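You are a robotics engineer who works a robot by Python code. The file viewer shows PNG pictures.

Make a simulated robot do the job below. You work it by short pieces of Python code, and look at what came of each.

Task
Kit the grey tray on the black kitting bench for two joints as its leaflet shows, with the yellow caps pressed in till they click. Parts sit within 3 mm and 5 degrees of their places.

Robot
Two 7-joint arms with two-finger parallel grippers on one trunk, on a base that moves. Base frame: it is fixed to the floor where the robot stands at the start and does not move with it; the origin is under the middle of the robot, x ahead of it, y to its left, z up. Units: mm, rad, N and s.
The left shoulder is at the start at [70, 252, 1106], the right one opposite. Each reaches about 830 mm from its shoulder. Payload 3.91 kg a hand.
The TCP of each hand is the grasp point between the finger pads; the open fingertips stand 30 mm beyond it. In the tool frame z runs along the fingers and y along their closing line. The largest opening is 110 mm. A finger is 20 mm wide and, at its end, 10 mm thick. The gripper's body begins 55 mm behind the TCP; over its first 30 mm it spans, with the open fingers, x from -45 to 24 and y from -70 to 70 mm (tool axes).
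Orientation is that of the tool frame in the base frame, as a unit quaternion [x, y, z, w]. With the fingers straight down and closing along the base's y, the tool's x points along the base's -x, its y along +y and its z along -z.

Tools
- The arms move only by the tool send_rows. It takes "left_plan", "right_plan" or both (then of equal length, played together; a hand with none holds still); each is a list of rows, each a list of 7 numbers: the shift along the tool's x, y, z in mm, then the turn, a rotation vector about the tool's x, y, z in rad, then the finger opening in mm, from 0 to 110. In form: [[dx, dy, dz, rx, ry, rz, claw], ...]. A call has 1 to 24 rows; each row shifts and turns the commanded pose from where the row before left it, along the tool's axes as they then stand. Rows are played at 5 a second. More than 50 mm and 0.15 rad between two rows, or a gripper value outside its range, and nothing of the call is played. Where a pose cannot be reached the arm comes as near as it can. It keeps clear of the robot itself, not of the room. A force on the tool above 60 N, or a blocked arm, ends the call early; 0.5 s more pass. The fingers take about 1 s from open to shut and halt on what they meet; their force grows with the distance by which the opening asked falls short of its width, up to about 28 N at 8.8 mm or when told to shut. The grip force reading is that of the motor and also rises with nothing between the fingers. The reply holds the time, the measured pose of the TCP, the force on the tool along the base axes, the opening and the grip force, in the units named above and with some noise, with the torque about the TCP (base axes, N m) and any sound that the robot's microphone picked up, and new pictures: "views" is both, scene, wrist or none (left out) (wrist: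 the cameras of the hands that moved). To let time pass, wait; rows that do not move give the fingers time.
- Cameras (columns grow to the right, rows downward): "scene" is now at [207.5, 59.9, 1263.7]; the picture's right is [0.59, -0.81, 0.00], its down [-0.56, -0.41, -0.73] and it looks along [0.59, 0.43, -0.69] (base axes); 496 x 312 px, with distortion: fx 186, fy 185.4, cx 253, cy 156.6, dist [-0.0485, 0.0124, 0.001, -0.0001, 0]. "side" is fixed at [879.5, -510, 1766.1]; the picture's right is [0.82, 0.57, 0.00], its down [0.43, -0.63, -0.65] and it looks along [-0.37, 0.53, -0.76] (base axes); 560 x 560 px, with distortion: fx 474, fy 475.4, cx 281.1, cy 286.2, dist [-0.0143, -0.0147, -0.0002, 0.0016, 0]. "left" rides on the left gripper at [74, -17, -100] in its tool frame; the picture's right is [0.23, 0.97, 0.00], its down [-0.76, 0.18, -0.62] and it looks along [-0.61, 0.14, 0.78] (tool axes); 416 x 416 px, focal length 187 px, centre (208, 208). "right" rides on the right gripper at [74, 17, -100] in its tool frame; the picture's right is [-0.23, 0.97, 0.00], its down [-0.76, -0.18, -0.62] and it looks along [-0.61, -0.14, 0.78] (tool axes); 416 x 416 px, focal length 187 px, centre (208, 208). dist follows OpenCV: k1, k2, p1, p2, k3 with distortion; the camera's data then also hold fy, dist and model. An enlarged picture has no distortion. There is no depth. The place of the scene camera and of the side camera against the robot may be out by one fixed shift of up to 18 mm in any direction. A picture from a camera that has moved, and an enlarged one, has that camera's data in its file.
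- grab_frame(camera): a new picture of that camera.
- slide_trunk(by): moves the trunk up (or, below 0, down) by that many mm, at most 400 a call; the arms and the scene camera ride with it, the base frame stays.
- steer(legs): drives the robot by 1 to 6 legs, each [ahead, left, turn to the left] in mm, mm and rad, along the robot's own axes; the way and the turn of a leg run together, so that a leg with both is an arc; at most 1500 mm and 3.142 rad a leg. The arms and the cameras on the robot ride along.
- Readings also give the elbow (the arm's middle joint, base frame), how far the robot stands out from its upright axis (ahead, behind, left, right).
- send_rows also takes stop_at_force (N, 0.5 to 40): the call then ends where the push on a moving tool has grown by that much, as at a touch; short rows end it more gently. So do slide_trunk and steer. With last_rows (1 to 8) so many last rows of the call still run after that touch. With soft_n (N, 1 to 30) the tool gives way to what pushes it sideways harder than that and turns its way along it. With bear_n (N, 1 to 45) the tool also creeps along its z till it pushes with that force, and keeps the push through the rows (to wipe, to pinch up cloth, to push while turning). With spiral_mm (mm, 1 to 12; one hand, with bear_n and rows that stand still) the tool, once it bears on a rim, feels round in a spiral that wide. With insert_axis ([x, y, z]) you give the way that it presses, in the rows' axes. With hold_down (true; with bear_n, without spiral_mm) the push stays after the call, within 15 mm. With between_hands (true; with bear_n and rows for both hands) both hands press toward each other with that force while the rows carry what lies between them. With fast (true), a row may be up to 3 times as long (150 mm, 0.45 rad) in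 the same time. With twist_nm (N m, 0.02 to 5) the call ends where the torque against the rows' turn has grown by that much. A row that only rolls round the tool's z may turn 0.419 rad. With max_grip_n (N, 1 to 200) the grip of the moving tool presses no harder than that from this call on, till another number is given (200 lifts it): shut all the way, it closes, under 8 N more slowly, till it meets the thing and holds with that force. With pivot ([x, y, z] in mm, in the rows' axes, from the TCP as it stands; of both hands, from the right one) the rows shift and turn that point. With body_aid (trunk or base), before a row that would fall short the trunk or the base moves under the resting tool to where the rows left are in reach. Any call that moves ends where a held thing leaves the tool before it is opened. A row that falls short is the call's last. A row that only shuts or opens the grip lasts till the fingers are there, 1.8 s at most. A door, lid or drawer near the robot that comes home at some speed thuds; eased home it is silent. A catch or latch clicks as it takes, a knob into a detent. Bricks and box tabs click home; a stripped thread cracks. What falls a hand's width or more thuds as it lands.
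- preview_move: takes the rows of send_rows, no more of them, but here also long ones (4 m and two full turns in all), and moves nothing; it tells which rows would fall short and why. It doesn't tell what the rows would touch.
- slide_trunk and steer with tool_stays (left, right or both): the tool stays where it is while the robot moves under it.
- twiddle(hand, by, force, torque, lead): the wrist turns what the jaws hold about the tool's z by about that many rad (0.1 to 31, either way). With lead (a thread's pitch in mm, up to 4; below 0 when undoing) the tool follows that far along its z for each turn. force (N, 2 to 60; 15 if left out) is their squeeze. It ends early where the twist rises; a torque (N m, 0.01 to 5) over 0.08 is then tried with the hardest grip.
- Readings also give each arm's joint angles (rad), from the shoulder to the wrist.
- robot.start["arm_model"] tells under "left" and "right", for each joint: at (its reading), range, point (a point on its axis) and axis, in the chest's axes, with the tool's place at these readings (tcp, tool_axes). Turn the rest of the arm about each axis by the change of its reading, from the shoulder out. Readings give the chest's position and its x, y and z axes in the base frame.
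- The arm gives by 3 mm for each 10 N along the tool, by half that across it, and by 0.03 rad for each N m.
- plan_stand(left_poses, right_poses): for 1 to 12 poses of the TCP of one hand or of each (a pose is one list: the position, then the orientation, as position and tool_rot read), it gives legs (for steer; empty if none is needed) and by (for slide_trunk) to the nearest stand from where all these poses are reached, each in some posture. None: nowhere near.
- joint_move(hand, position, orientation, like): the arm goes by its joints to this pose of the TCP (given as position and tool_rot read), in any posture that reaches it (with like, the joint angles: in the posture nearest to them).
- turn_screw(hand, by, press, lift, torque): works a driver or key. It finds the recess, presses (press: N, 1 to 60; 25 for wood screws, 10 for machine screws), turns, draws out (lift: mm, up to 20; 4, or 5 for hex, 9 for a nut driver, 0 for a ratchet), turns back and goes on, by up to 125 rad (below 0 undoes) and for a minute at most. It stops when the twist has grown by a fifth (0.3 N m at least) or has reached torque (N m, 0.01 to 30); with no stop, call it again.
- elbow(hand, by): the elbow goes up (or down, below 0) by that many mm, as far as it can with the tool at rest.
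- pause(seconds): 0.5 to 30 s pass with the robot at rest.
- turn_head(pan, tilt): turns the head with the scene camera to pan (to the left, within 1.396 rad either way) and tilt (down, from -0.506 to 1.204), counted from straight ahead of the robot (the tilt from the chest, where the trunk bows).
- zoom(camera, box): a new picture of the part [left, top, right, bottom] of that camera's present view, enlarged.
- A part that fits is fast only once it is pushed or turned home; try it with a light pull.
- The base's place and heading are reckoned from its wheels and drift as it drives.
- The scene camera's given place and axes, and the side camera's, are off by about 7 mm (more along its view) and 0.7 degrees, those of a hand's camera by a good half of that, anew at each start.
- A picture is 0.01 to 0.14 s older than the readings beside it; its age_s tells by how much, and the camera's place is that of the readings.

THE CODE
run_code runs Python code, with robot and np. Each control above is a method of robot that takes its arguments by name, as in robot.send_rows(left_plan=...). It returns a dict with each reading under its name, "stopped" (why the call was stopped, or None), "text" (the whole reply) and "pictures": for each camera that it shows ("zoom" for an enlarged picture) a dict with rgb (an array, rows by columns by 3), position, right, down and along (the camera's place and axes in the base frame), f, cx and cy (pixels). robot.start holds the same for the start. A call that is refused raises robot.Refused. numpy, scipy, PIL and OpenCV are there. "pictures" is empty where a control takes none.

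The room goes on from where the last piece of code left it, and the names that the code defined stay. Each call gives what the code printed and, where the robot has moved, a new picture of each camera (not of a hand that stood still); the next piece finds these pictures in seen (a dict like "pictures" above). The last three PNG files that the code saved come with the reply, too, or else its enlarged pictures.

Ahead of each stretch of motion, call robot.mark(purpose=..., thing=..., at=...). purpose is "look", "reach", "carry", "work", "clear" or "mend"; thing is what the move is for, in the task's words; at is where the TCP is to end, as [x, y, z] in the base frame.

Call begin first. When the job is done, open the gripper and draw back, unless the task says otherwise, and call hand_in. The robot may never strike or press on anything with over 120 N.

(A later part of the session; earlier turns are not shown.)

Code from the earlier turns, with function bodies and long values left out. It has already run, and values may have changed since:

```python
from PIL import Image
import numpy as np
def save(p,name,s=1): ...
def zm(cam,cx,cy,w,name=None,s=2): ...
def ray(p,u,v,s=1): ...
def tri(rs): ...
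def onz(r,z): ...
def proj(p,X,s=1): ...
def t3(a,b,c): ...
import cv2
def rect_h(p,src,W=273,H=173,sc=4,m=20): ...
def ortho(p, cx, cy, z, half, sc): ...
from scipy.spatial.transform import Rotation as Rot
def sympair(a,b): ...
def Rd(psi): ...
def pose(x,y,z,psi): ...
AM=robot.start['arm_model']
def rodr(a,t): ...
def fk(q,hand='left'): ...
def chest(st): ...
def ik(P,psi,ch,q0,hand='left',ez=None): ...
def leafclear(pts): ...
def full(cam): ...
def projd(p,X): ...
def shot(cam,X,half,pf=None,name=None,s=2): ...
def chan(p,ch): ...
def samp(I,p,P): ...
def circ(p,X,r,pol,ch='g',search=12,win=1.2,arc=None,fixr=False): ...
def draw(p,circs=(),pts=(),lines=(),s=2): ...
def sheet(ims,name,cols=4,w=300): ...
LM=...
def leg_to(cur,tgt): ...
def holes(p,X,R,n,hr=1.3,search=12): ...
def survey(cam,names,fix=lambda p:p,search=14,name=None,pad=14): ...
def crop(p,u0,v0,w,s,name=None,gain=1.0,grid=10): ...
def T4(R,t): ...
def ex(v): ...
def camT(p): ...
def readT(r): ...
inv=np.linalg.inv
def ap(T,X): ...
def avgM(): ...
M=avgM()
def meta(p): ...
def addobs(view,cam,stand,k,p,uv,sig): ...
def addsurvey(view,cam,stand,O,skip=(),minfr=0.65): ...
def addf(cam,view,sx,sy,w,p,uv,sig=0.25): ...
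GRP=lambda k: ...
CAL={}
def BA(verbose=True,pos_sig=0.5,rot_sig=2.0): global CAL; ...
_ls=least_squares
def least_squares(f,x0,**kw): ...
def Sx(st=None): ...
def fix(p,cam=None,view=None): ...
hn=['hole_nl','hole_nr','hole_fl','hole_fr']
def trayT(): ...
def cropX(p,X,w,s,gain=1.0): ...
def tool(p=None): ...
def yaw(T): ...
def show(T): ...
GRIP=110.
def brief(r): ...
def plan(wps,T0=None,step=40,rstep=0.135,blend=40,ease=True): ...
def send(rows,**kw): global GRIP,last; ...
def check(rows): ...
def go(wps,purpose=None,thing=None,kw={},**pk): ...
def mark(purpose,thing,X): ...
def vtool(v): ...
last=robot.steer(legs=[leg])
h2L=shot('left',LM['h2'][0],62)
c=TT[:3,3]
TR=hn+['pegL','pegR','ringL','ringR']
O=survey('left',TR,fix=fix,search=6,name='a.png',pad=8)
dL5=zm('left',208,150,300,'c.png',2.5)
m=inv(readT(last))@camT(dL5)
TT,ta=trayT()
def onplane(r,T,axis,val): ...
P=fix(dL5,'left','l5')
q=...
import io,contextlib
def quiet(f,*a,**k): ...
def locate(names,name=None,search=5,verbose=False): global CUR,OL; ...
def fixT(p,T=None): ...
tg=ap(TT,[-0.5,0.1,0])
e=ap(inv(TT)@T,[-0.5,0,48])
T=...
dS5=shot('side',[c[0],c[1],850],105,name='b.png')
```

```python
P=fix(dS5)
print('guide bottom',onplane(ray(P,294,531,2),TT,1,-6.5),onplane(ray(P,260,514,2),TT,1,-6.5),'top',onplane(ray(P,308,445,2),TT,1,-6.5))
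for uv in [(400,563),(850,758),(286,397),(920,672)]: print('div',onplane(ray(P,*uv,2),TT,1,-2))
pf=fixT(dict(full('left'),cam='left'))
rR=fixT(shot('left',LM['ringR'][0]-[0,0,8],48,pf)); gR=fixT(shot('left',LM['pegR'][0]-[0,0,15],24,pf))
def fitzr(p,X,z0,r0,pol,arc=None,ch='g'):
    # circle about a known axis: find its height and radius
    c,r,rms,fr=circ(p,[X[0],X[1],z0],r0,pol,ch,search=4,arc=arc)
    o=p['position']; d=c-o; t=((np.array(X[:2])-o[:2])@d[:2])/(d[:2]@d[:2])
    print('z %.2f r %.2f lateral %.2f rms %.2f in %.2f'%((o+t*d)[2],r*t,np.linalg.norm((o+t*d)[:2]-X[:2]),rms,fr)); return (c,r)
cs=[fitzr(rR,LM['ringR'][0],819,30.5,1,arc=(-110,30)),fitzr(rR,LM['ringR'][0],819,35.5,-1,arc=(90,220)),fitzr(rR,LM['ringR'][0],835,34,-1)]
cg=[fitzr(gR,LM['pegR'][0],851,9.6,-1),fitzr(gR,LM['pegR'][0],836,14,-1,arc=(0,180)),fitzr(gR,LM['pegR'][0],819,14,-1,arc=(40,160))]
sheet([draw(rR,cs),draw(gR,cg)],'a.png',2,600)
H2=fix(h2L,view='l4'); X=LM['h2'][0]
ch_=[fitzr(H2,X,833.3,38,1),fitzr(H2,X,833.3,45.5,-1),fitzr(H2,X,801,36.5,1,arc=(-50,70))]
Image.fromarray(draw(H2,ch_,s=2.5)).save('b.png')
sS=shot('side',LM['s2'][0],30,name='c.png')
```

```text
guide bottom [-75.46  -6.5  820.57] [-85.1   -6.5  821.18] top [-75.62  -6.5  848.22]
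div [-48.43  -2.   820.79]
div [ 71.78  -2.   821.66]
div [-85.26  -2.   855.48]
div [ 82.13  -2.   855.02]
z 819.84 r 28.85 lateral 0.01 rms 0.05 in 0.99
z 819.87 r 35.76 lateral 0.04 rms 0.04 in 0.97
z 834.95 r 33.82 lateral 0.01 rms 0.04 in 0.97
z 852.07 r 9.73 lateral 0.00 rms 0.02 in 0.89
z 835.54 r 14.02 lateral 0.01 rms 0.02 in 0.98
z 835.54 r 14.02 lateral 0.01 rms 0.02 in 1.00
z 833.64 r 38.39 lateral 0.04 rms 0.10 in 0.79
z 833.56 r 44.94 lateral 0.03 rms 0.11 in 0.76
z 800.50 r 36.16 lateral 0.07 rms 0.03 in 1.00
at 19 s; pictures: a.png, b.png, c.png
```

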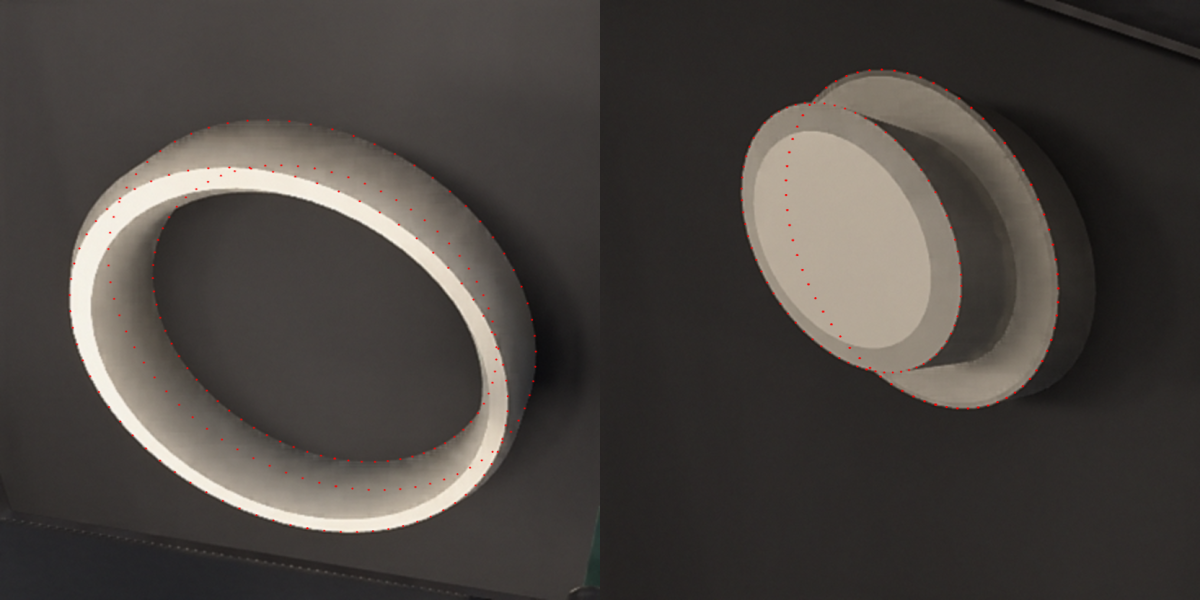

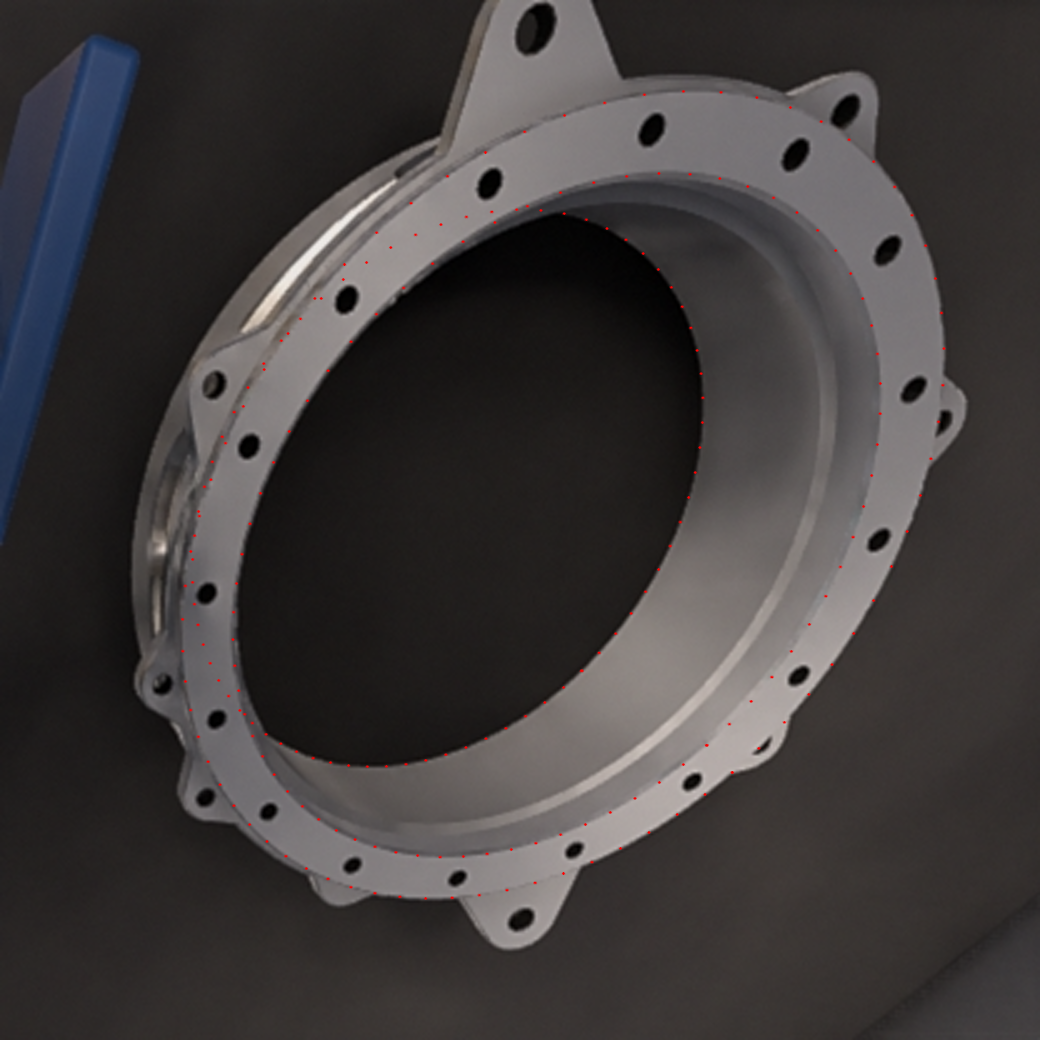

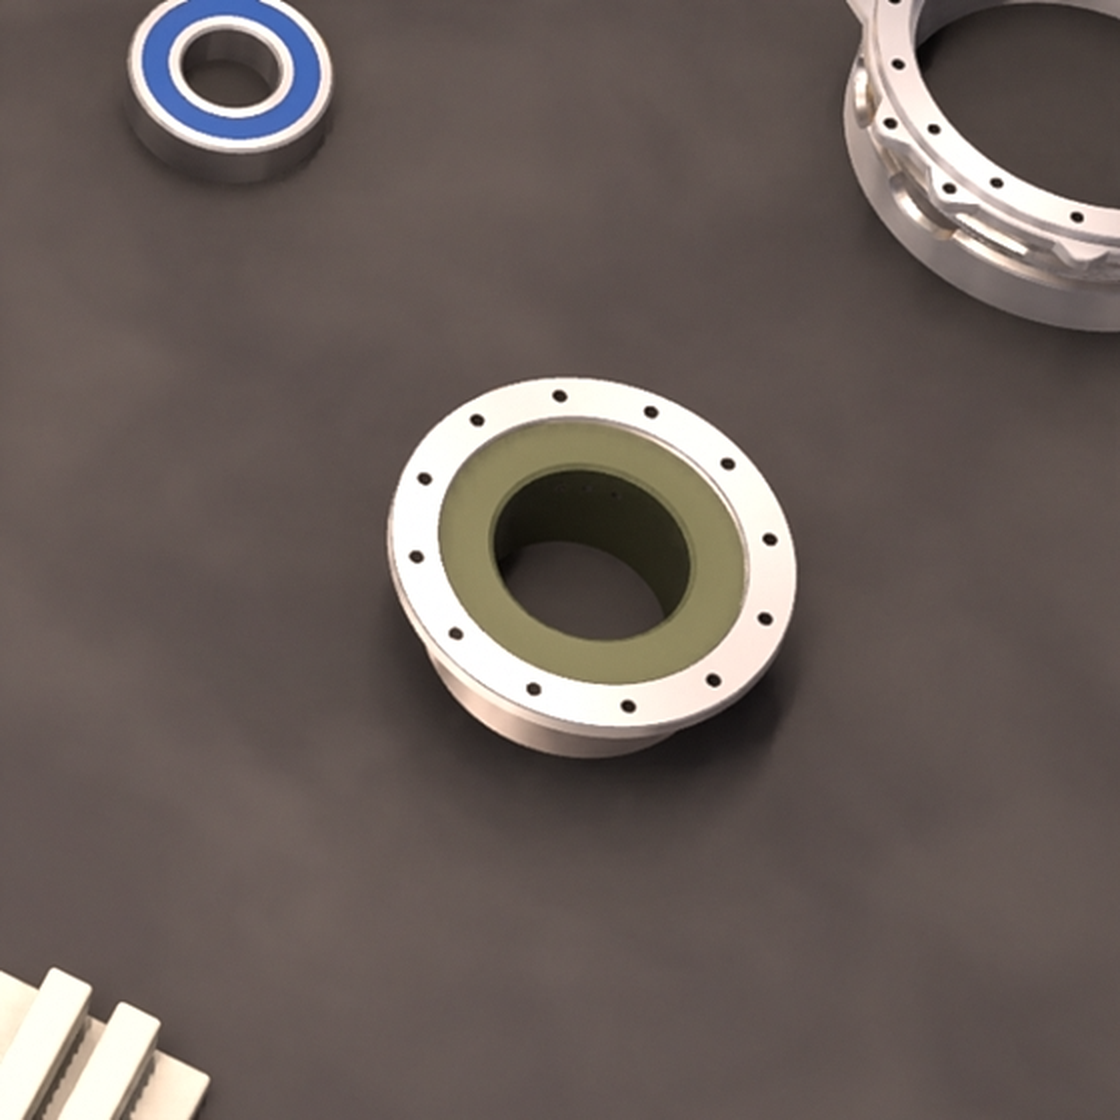

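```python
T=CUR
mark('clear','blue divider',(T[0,3],T[1,3],915))
send([[0,0,0,0,0,0,16]])
X=LM['h1'][0]; T=DCT=T
rows=plan([(T[0,3],T[1,3],920,ta,18),(X[0]-30,X[1]+12,918,27,106),(X[0],X[1],884,29.6,106)],T0=T,blend=25)
if check(rows):
    mark('reach','housing',(X[0],X[1],848)); send(rows)
    O=survey('left',['h1','h2'],fix=fix,search=6,name='a.png',pad=14)
    Os=survey('side',hn,fix=fix,search=4)
    shot('side',[c[0],c[1],850],105,name='b.png')
```

```text
stopped: None | t=20.1 position=[538.0, 495.9, 868.3] contact_force=[-0.5, 0.5, 0.8] wrist_torque=[-0.02, 0.0, 0.0] grip_width=15.9 grasp_force=0.1 joint angles=[0.48, 2.1, -1.24, 2.1, 1.7, -0.41, 0.53] elbow=[413.2, 534.9, 1337.3] chest position=[151.2, 46.8, 1200.3]
  > left_mean force: [0.07, 0.12, 0.34]
  > left joints allow a turn about the tool's z of: [3.491, -3.316]
tool [542.66 489.83 867.8 ] yaw -0.29 tilt [ 0.   -0.24]
10 rows: every row is in reach
stopped: None | t=23.0 position=[785.4, 405.6, 883.7] contact_force=[0.1, -0.4, 0.2] wrist_torque=[0.01, -0.01, 0.04] grip_width=104.8 grasp_force=0.1 joint angles=[0.72, 1.18, -0.27, 1.36, 1.19, -1.6, 0.92] elbow=[491.1, 496.7, 1078.1] chest position=[151.9, 46.4, 1199.7]
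  > left joints allow a turn about the tool's z of: [3.84, -2.443]
tool [788.31 397.63 884.75] yaw 29.75 tilt [ 0.08 -0.55]
left h1 [790.44 395.26 833.31] d [-0.22 -0.79] r 42.02 rms 0.02 in 1.00 ph 15.3
side hole_nl [449.88 580.24 858.47] d [-0.08  0.06] r 3.38 rms 0.07 in 1.00 ph 0.0
side hole_nr [449.43 399.33 858.47] d [-0.06  0.07] r 3.41 rms 0.06 in 1.00 ph 0.0
side hole_fl [639.43 579.65 858.47] d [0.12 0.01] r 3.36 rms 0.04 in 1.00 ph 0.0
side hole_fr [639.03 398.71 858.47] d [ 0.13 -0.09] r 3.39 rms 0.04 in 1.00 ph 0.0
at 23 s; pictures: scene, left, side, a.png, b.png
```

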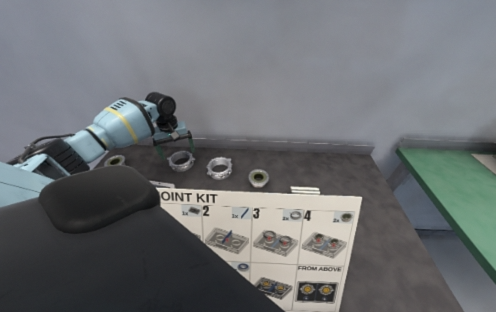

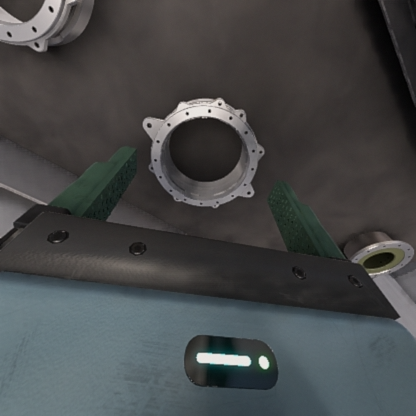

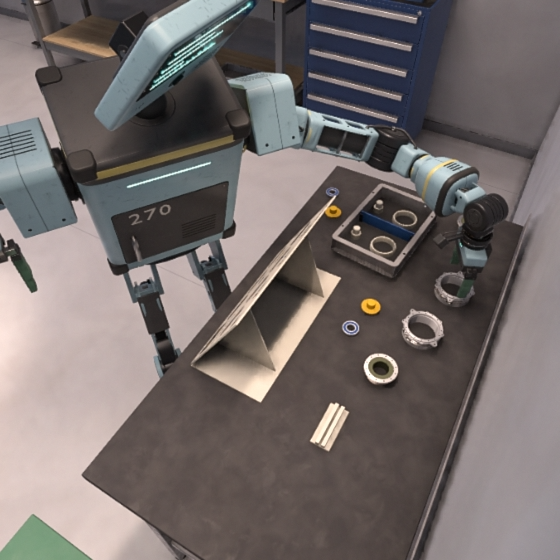

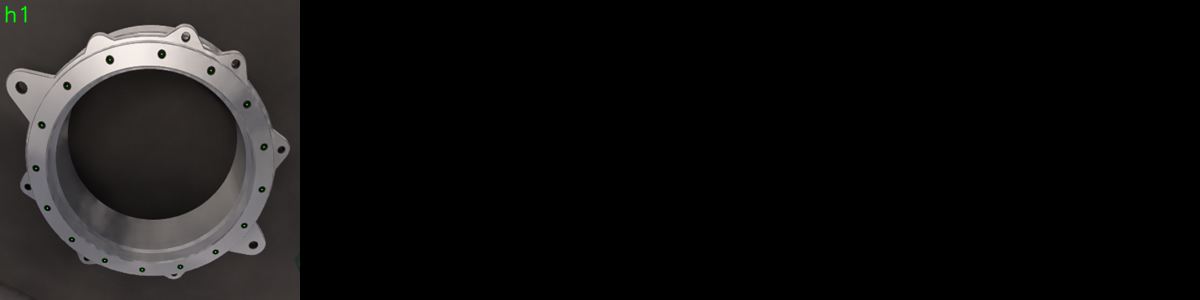

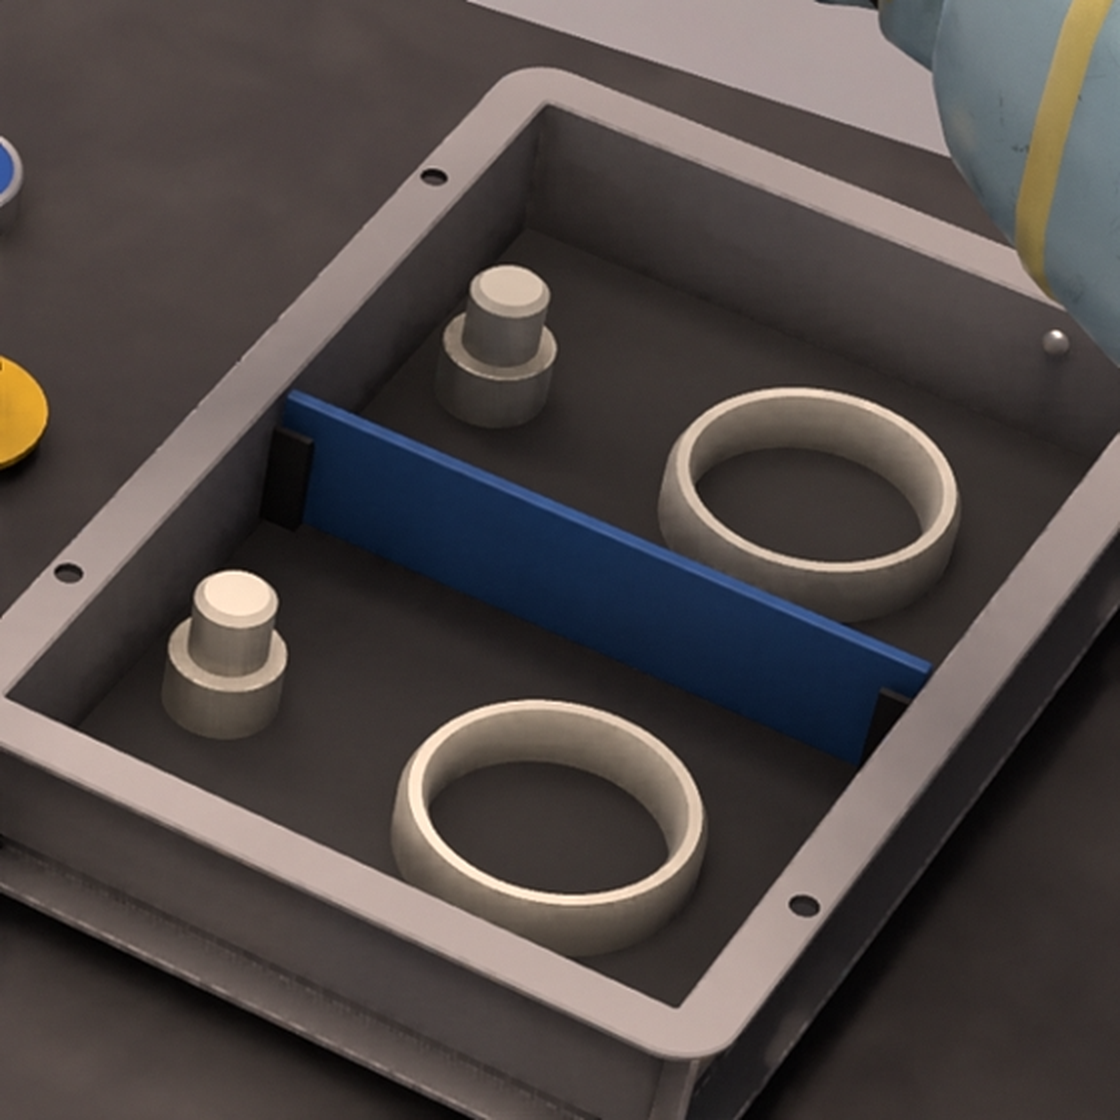

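```python
rows3=rows
def jac(q):
    pts,t,R=fk(q); J=np.zeros((6,7)); Rr=np.eye(3); m=AM['left']
    for i in range(7):
        a=np.array(m['axis'][i]);a=a/np.linalg.norm(a); w=Rr@a
        J[:3,i]=np.cross(w,t-pts[i])/1000; J[3:,i]=w; Rr=Rr@rodr(a,q[i]-m['at'][i])
    return J,pts,t,R
RG=np.array(AM['left']['range'])
def simrows(q,rows,k=0,qn=None,W=None,sub=4):
    q=np.array(q,float); _,t,R=fk(q); U,_,Vt=np.linalg.svd(R); T=T4(U@Vt,t); out=[]
    Wi=np.eye(7) if W is None else np.diag(1/np.array(W))
    for r in rows:
        for s in range(1,sub+1):
            Tg=T@T4(Rot.from_rotvec(np.array(r[3:6])*s/sub).as_matrix(),np.array(r[:3])*s/sub)
            for it in range(2):
                J,pts,t,R=jac(q); e=np.r_[(Tg[:3,3]-t)/1000,Rot.from_matrix(Tg[:3,:3]@R.T).as_rotvec()]
                Jp=Wi@J.T@inv(J@Wi@J.T+1e-6*np.eye(6)); q=q+Jp@e
                if k and it==0: q=q+(np.eye(7)-Jp@J)@(k*(qn-q))
                q=np.clip(q,RG[:,0]+.03,RG[:,1]-.03)
        T=Tg; out.append(q.copy())
    return np.array(out)
g=GRIP
rows1=plan([(718.2,-103.8,960,-84.6,32),(718.2,-103.8,895,-84.6,32)],T0=T4(Rd(-44.3).as_matrix(),[732.9,29.9,1218.6]))
rows2=plan([(690,340,935,-40,0),(556,479,932,-2),(544,489,916,0)],T0=T4(Rd(-68.4).as_matrix(),[725.4,143.5,905.9]),blend=70)
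MV=[([0.176,2.128,0.37,1.688,2.135,-1.642,0.295],rows1,[-0.76,2.36,0.53,1.7,1.88,-0.86,-0.08]),([-0.74,2.35,0.54,1.71,1.88,-0.88,-0.07],rows2,[0.59,2.22,-1.24,2.15,1.86,-0.5,0.38]),([0.48,2.1,-1.24,2.1,1.7,-0.41,0.53],rows3,last['left_joint angles'])]
for a,rw,b in MV:
    print('real',np.array(b)); print(' pinv',simrows(a,rw)[-1])
    for k in (0.01,0.05): print(' mid',k,simrows(a,rw,k,RG.mean(1))[-1],' start',simrows(a,rw,k,np.array(AM['left']['at']))[-1])
```

```text
real [-0.76  2.36  0.53  1.7   1.88 -0.86 -0.08]
 pinv [-0.76  2.36  0.53  1.7   1.89 -0.85 -0.08]
 mid 0.01 [-0.76  2.36  0.54  1.7   1.88 -0.86 -0.07]  start [-0.74  2.38  0.5   1.7   1.91 -0.84 -0.08]
 mid 0.05 [-0.77  2.34  0.56  1.7   1.86 -0.88 -0.07]  start [-0.73  2.4   0.47  1.7   1.93 -0.82 -0.09]
real [ 0.59  2.22 -1.24  2.15  1.86 -0.5   0.38]
 pinv [ 0.58  2.22 -1.24  2.15  1.85 -0.49  0.4 ]
 mid 0.01 [ 0.65  2.21 -1.27  2.15  1.8  -0.54  0.42]  start [ 0.55  2.23 -1.24  2.15  1.86 -0.48  0.39]
 mid 0.05 [ 0.75  2.19 -1.32  2.15  1.75 -0.6   0.45]  start [ 0.53  2.23 -1.23  2.15  1.88 -0.46  0.38]
real [ 0.72  1.18 -0.27  1.36  1.19 -1.6   0.92]
 pinv [-0.65  1.95  0.33  1.35  2.   -0.95  0.9 ]
 mid 0.01 [ 0.75  1.2  -0.34  1.35  1.23 -1.57  0.93]  start [-0.64  1.97  0.3   1.35  2.03 -0.94  0.89]
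 mid 0.05 [ 0.78  1.22 -0.41  1.35  1.26 -1.54  0.94]  start [-0.62  2.    0.24  1.35  2.08 -0.9   0.87]
at 23 s; pictures: none, as the robot has not moved
```

```python
def chW(): 
    S=Sx(); return ap(S,last['chest position']),S[:3,:3]@np.array(last['chest axes']).T
def predict(rows,q=None,ks=(0.002,0.01),tag=''):
    C,CA=chW(); res=None
    for k in ks:
        Q=simrows(last['left_joint angles'] if q is None else q,rows,k,RG.mean(1)); P=[fk(x)[0]@CA.T+C for x in Q]
        print(tag,'k',k,'q',Q[-1],'elbow',P[-1][3].round(),'min elbow z %.0f'%min(p[3,2] for p in P),'leaflet clr %.0f'%min(leafclear(p) for p in P),'limit %.2f'%np.minimum(Q-RG[:,0],RG[:,1]-Q).min())
        if res is None: res=Q[-1]
    return res
LA=np.array([481,268,1068.]);LB=np.array([523,-145,1068.])
addsurvey('l6','left',2,O); BA(verbose=False,pos_sig=0.7); TT,ta=trayT()
LM['h1'][1]=LM['h2'][1]=41.9
T=locate(['h1']); X=LM['h1'][0]
pf=fixT(dict(full('left'),cam='left')); p=fixT(shot('left',X,66,pf))
cc,rr,rms,fr,ph=holes(p,X,41.9,16,search=3); print(cc,rr,rms,fr,ph)
hy=ph+14.5+90+22.5*3; psi=hy-180+22.5; print('housing yaw',hy,'psi',psi)
im=ortho(p,X[0],X[1],X[2]-2,66,7); Tg=T4(Rd(psi).as_matrix(),X)
for sy in (1,-1):
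    F=ap(Tg,[[10,sy*45,0],[10,sy*56,0],[-10,sy*56,0],[-10,sy*45,0]]); uv=np.stack([(X[1]+66-F[:,1])*7,(X[0]+66-F[:,0])*7],1)
    cv2.polylines(im,[uv.astype(np.int32)],True,(255,0,0),1)
Image.fromarray(im).save('a.png')
rg=LM['ringR'][0]
r1=plan([(X[0],X[1],848,psi)],T0=T,step=15); q=predict(r1)
r2=plan([(X[0],X[1],925,psi-15),(rg[0],rg[1],925,ta-157.5+3),(rg[0],rg[1],865,ta-157.5)],T0=T4(Rd(psi).as_matrix(),[X[0],X[1],848]),rstep=0.147); q=predict(r2,q); print(len(r2))
X2=LM['h2'][0]
r3=plan([(rg[0],rg[1],915,-157.5),(720,350,915,-130),(X2[0],X2[1],900,-104),(X2[0],X2[1],848,-104)],T0=T4(Rd(-157.5).as_matrix(),[rg[0],rg[1],865])); q=predict(r3,q)
```

```text
BA rms 0.29 finger [ 0.1 -0.3 -0.2 -0.3  0.6  0.5  0.1  0.1  0.3 -0.6  0.2  0.9 -0.8  0.1  0.5 -0.4 -1.3  0.   0.7  1.7 -0.6 -1.8]
located on ['h1'] corr [-0.35  0.31 -0.05 -0.04 -0.05 -0.  ] maxres 0.00 -> [788.49 398.24 884.8 ] yaw 29.76 tilt [ 0.08 -0.55]
[790.64 395.88 833.33] 42.01728885284305 0.021929578105309284 1.0 15.30933354075349
housing yaw 187.3093335407535 psi 29.8093335407535
 k 0.002 q [ 0.72  1.12 -0.3   1.3   1.14 -1.55  0.9 ] elbow [ 496.  482. 1059.] min elbow z 1059 leaflet clr 148 limit 0.41
 k 0.01 q [ 0.71  1.1  -0.27  1.3   1.12 -1.56  0.89] elbow [ 495.  481. 1055.] min elbow z 1055 leaflet clr 147 limit 0.41
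 k 0.002 q [ 0.56  1.97 -1.07  2.16  1.46 -0.66 -1.88] elbow [ 428.  542. 1300.] min elbow z 1065 leaflet clr 150 limit 0.30
 k 0.01 q [ 0.61  1.96 -1.1   2.16  1.45 -0.68 -1.89] elbow [ 425.  546. 1296.] min elbow z 1064 leaflet clr 150 limit 0.30
25
 k 0.002 q [ 0.97  0.91 -0.58  1.47  1.03 -1.65 -1.08] elbow [ 533.  416. 1030.] min elbow z 1030 leaflet clr 101 limit 0.28
 k 0.01 q [ 0.97  0.91 -0.58  1.47  1.03 -1.65 -1.08] elbow [ 533.  416. 1030.] min elbow z 1030 leaflet clr 101 limit 0.28
at 23 s; pictures: a.png
```

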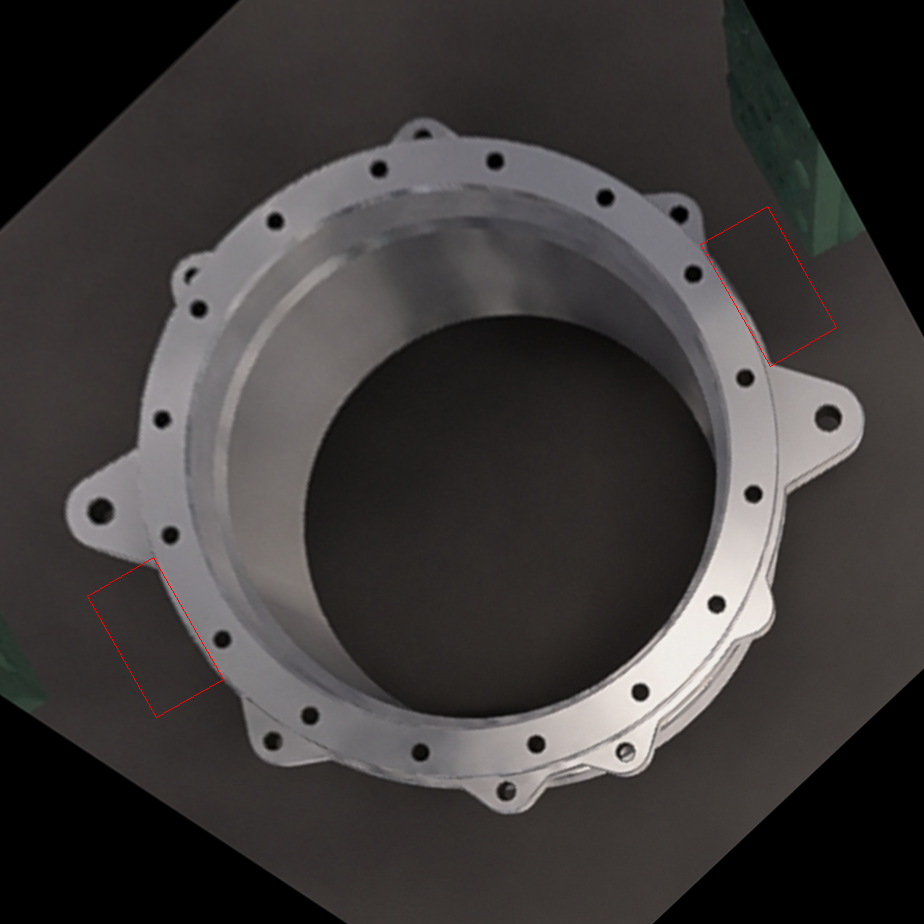

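```python
psi=31.0; tx=Rd(psi).as_matrix()[:,0]; G=X+1.0*tx
rows=plan([(G[0],G[1],866,psi,106),(G[0],G[1],848,psi,102)],T0=T,step=14,blend=5)+[[0,0,0,0,0,0,0]]
mark('reach','housing',(G[0],G[1],848)); send(rows)
def inhand(kind,z0,name=None,search=4):
    # pose of the held part in the tool frame; z is found from its known radius
    T0=T4(Rd(0).as_matrix(),[0,0,0]); pf=fixT(dict(full('left'),cam='left'),T0); X=np.array([0,0,-z0])
    R,n={'h':(42.0,16),'s':(33.6,12),'b':(18.05,0),'c':(24,0)}[kind]
    p=fixT(shot('left',X,R+10,pf),T0); ph=0; pts=[]
    if n:
        c,rr,rms,fr,ph=holes(p,X,R,n,search=search); a=np.radians(ph)+np.arange(n)*2*np.pi/n; pts=c+rr*np.stack([np.cos(a),np.sin(a),0*a],1)
    else: c,rr,rms,fr=circ(p,X,R,-1,'b' if kind=='b' else 'y',search=search)
    c2=p['position']+(c-p['position'])*R/rr
    if name: Image.fromarray(draw(p,[] if n else [(c,rr)],pts)).save(name)
    print('in hand at given z',ap(inv(T0),c),'by size',ap(inv(T0),c2),'r %.2f rms %.2f in %.2f ph %.2f'%(rr,rms,fr,ph)); return ap(inv(T0),c2),ph
inhand('h',15,'a.png')
```

```text
stopped: None | t=25.4 position=[786.2, 403.0, 845.8] contact_force=[0.6, -1.1, 0.0] wrist_torque=[0.01, -0.04, -0.04] grip_width=90.0 grasp_force=28.3 joint angles=[0.72, 1.12, -0.31, 1.31, 1.13, -1.55, 0.93] elbow=[491.3, 487.5, 1060.5] chest position=[152.1, 46.4, 1199.6]
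  > left joints allow a turn about the tool's z of: [3.84, -3.316]
tool [789.69 393.37 845.99] yaw 31.08 tilt [-0.18  0.31]
in hand at given z [-2.38  0.18 15.  ] by size [-1.43 -0.03 13.48] r 42.57 rms 0.11 in 1.00 ph 7.16
at 25 s; pictures: scene, left, side, a.png
```

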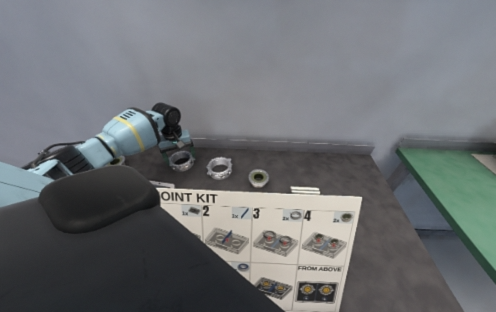

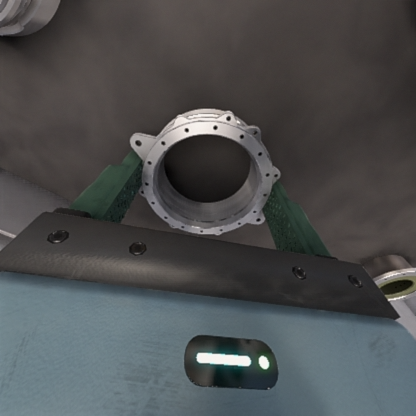

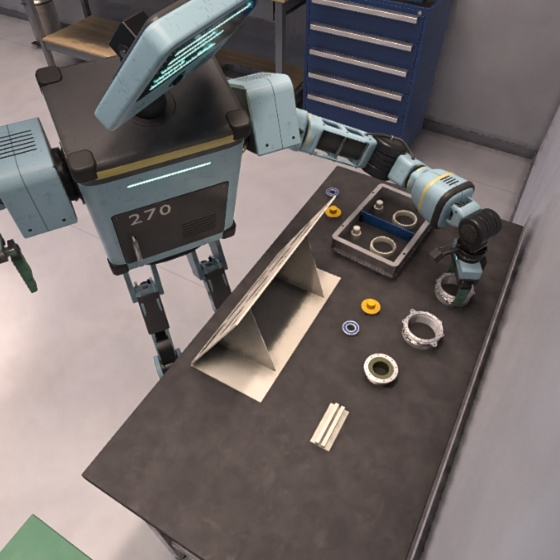

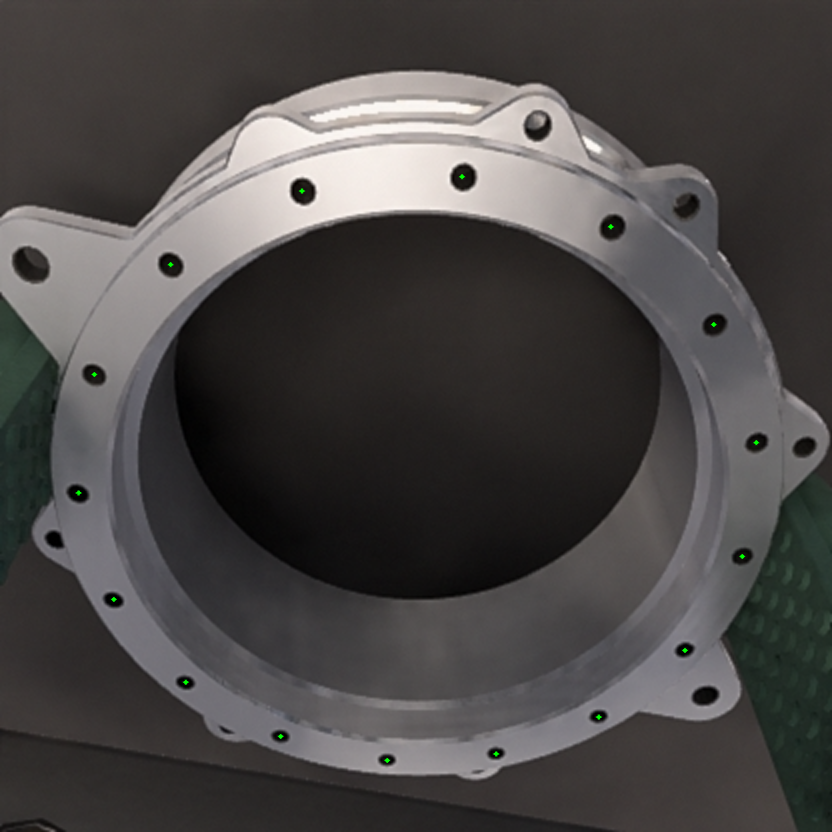

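```python
psiP=ta-156.86; hc=np.array([-1.43,0,13.5]); tg=rg-Rd(psiP).apply([hc[0],hc[1],0]); T=tool()
rows=plan([(T[0,3]-3,T[1,3],922,12,0),(tg[0]+8,tg[1],925,psiP+10),(tg[0],tg[1],902,psiP)],rstep=0.149,blend=35)
predict(rows); print(len(rows))
if len(rows)>24:
    rows=plan([(T[0,3]-3,T[1,3],922,5,0),(tg[0]+8,tg[1],925,psiP+14),(tg[0],tg[1],902,psiP)],rstep=0.14,blend=35,ease=False); print(len(rows)); predict(rows)
if check(rows):
    mark('carry','housing',(tg[0],tg[1],866)); send(rows)
    hc,ph=inhand('h',13.5); T=locate(TR,name='a.png',verbose=True)
    shot('side',[c[0],c[1]-40,860],105,name='b.png')
```

```text
k 0.002 q [ 0.61  2.07 -1.05  2.21  1.58 -0.69 -1.96] elbow [ 412.  538. 1329.] min elbow z 1064 leaflet clr 150 limit 0.31
 k 0.01 q [ 0.66  2.06 -1.08  2.21  1.57 -0.72 -1.96] elbow [ 407.  543. 1323.] min elbow z 1063 leaflet clr 150 limit 0.31
24
24 rows: every row is in reach
stopped: None | t=30.7 position=[570.2, 428.0, 901.4] contact_force=[0.8, -0.2, -2.0] wrist_torque=[0.02, 0.01, -0.01] grip_width=90.0 grasp_force=27.8 joint angles=[0.6, 2.06, -1.04, 2.19, 1.6, -0.7, -1.97] elbow=[408.4, 538.9, 1327.2] chest position=[151.1, 46.7, 1200.1]
  > left joints allow a turn about the tool's z of: [1.047, -5.934]
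tool [576.94 421.59 902.89] yaw -157.08 tilt [-0.15  0.17]
in hand at given z [-1.45 -0.05 13.5 ] by size [-1.45 -0.05 13.5 ] r 42.00 rms 0.11 in 1.00 ph 7.11
left hole_nr [449.06 404.47 858.43] d [-0.45  5.24] r 3.48 rms 0.11 in 0.32 ph 0.0
left hole_fr [641.   398.19 858.43] d [ 2.1  -0.55] r 3.49 rms 0.03 in 1.00 ph 0.0
left pegL [485.8  558.46 854.11] d [ 2.05 -0.1 ] r 7.72 rms 0.03 in 0.70 ph 0.0
left pegR [488.33 423.11 854.11] d [4.97 2.46] r 7.43 rms 0.10 in 0.27 ph 0.0
left ringL [572.6  558.24 834.93] d [ 1.91 -0.14] r 30.72 rms 0.08 in 0.54 ph 0.0
left ringR [572.24 420.06 834.93] d [ 1.93 -0.33] r 30.89 rms 0.04 in 0.59 ph 0.0
located on ['hole_fr', 'pegL'] corr [-1.79 -1.12  0.27  0.22 -0.34 -1.06] maxres 0.01 -> [574.85 421.92 902.63] yaw -157.02 tilt [-0.17  0.18]
at 31 s; pictures: scene, left, side, a.png, b.png
```

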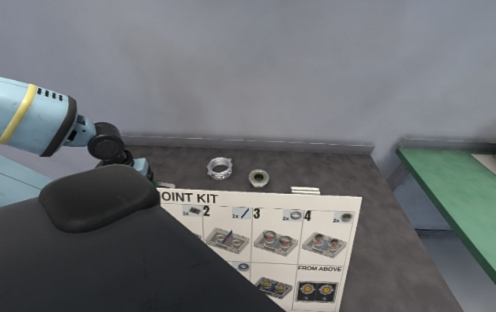

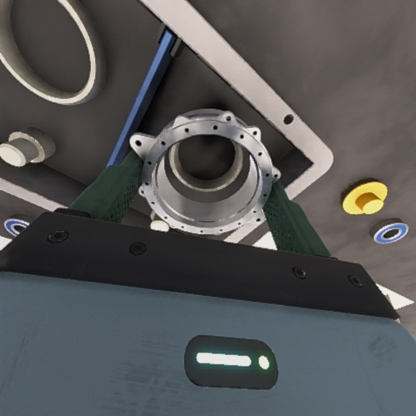

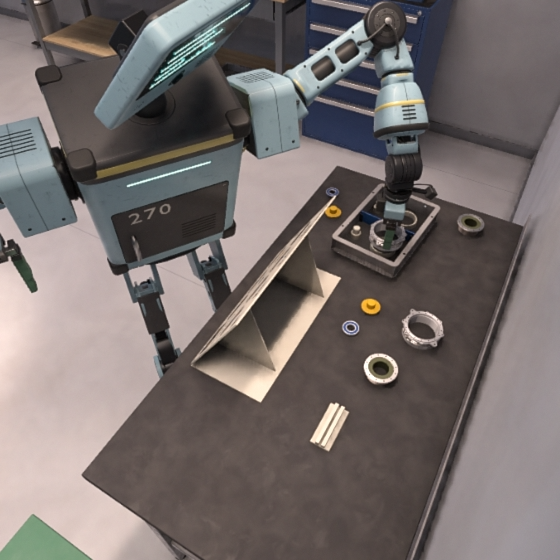

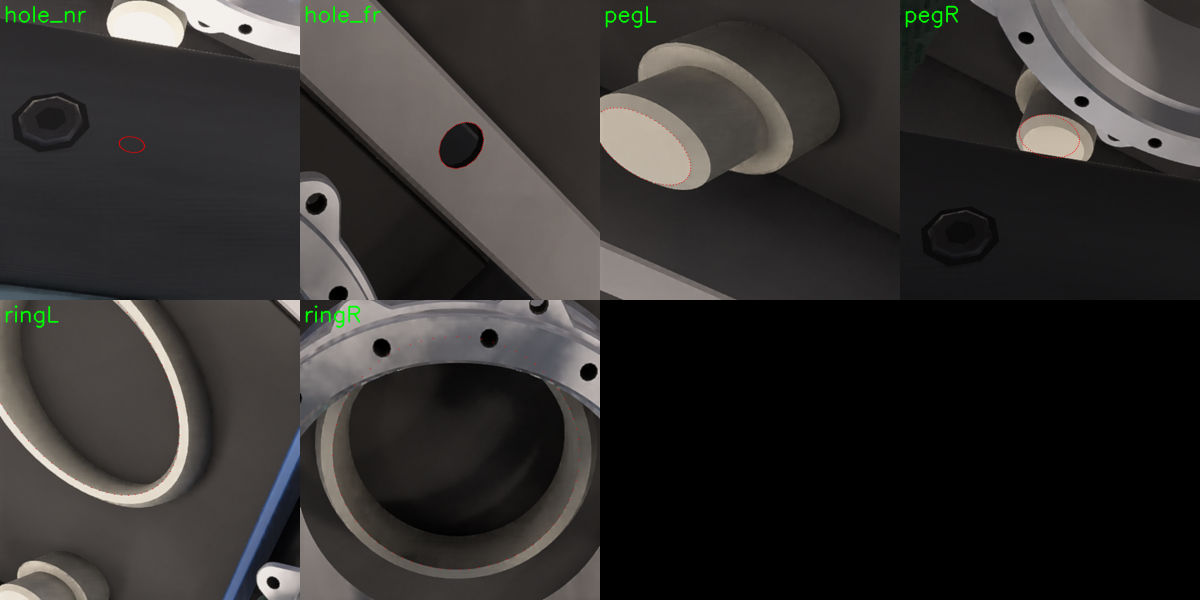

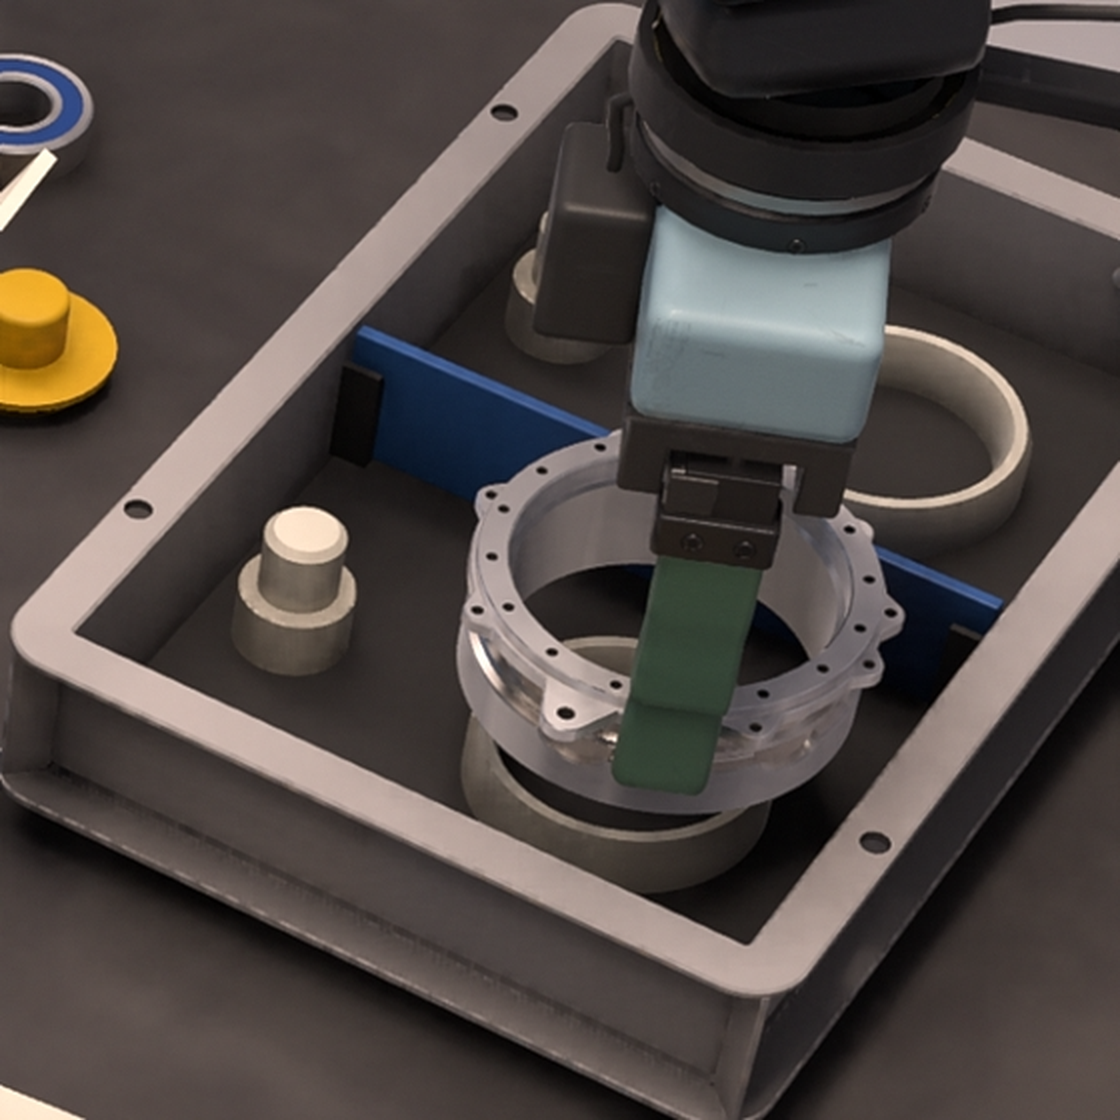

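```python
def locate(names,name=None,search=5,verbose=False):
    global CUR,OL
    O=(survey if verbose else lambda *a,**k:quiet(survey,*a,**k))('left',names,fix=fix,search=search,name=name,pad=8)
    O={k:o for k,o in O.items() if o['fr']>=(0.4 if LM[k][3]=='H' or k[:4]=='ring' else 0.62) and o['rms']<0.2 and abs(o['r']/LM[k][1]-1)<(0.08 if LM[k][1]<10 else 0.02)}; OL=O
    T0=tool(); C=M@ex(CAL['left']); f=1+CAL['f'][2]/1000
    def res(x):
        Ti=inv(T0@ex(x)@C); e=[]
        for k,o in O.items():
            q=ap(Ti,LM[k][0]); p=o['p']; uv=np.array([(o['uv'][0]-p['cx'])/p['f'],(o['uv'][1]-p['cy'])/p['f']])
            e.extend((q[:2]/q[2]*f-uv)*q[2]/0.12)
        return np.concatenate([e,x/[1.5,1.5,0.8,2.5,2.5,2.5]])
    s=_ls(res,np.zeros(6)); s=_ls(res,s.x,loss='cauchy',f_scale=3); CUR=T0@ex(s.x)
    print('located on',list(O),'corr',s.x,'maxres %.2f'%(abs(s.fun[:-6]).max()*.12 if O else 0),'->',show(CUR)); return CUR
def bore(z,r=36.16,arc=(-60,60)):
    T0=T4(Rd(0).as_matrix(),[0,0,0]); pf=fixT(dict(full('left'),cam='left'),T0); X=np.array([0,0,-z]); p=fixT(shot('left',X,r+8,pf),T0)
    c,rr,rms,fr=circ(p,X,r,1,search=4,arc=arc); print('bore bottom',ap(inv(T0),c),rr,rms,fr); return ap(inv(T0),c)
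def sidecheck(X,R,n):
    p=fix(shot('side',X,R+10)); c,rr,rms,fr,ph=holes(p,X,R,n,search=4); print('side sees',c,'d',(c-X)[:2],'r %.2f rms %.2f in %.2f ph %.2f'%(rr,rms,fr,ph))
hb=bore(46.3); sidecheck(ap(T,hc),41.9,16)
tg=rg-Rd(psiP).apply([hb[0],hb[1],0]); print(tg)
if np.linalg.norm((hb-hc)[:2])<1:
    send(plan([(tg[0],tg[1],885,psiP,0)],T0=T,step=10))
    T=locate(TR); e=ap(T,hb)-rg; print('offset',e)
    if np.linalg.norm(e[:2])<2:
        send(plan([(tg[0],tg[1],880,psiP,0),(tg[0],tg[1],862.5,psiP,0)],T0=T,step=4,blend=1,ease=False),stop_at_force=8)
        T=locate(TR); hc,ph=inhand('h',13.5); print('housing top',ap(T,hc),'phase',(yaw(T)+ph-ta)%22.5)
    shot('side',[c[0],c[1]-40,860],105,name='b.png')
```

```text
bore bottom [-1.49 -0.33 46.3 ] 36.09517655073728 0.03574467316467221 0.9777777777777777
side sees [573.7  421.14 889.13] d [ 0.24 -0.31] r 42.06 rms 0.21 in 0.62 ph 7.56
[571.81 420.67 834.93]
stopped: None | t=31.9 position=[566.8, 426.9, 884.0] contact_force=[0.4, 0.4, -1.8] wrist_torque=[0.01, -0.02, -0.01] grip_width=90.0 grasp_force=27.7 joint angles=[0.58, 2.03, -1.06, 2.19, 1.52, -0.65, -1.92] elbow=[413.0, 542.1, 1317.8] chest position=[151.3, 46.7, 1200.1]
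  > left joints allow a turn about the tool's z of: [1.047, -4.887]
tool [574.19 420.47 883.62] yaw -157.12 tilt [ 0.48 -0.18]
located on ['hole_fr', 'ringL'] corr [-2.61 -1.38 -1.22  1.03  0.29 -0.4 ] maxres 0.02 -> [571.24 420.73 884.81] yaw -157.10 tilt [ 0.47 -0.12]
offset [-0.2  -0.03  3.57]
stopped: stopped in row 6 (left hand): the force on the tool changed by as much as was asked; the commanded pose now lies on the row's line, as far along as the tool got | t=33.9 position=[568.3, 427.6, 864.4] contact_force=[-0.2, 1.1, 0.4] wrist_torque=[-0.07, -0.04, 0.01] grip_width=90.0 grasp_force=27.9 joint angles=[0.55, 1.98, -1.07, 2.15, 1.48, -0.65, -1.89] elbow=[422.4, 544.3, 1302.2] chest position=[151.0, 46.6, 1200.1]
  > left joints allow a turn about the tool's z of: [1.047, -4.887]
  > stopped in row 6 (left hand): the force on the tool changed by as much as was asked; the commanded pose now lies on the row's line, as far along as the tool got
tool [574.75 419.64 865.31] yaw -157.16 tilt [ 0.07 -0.27]
located on ['hole_fr'] corr [-2.47 -2.08  0.21  0.13 -0.15 -0.01] maxres 0.01 -> [571.67 420.59 865.09] yaw -157.16 tilt [ 0.06 -0.27]
in hand at given z [-1.49 -0.04 13.5 ] by size [-1.44 -0.05 13.43] r 42.03 rms 0.09 in 1.00 ph 7.07
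housing top [570.33 420.02 851.66] phase 7.568097156191357
at 34 s; pictures: scene, left, side, b.png
```

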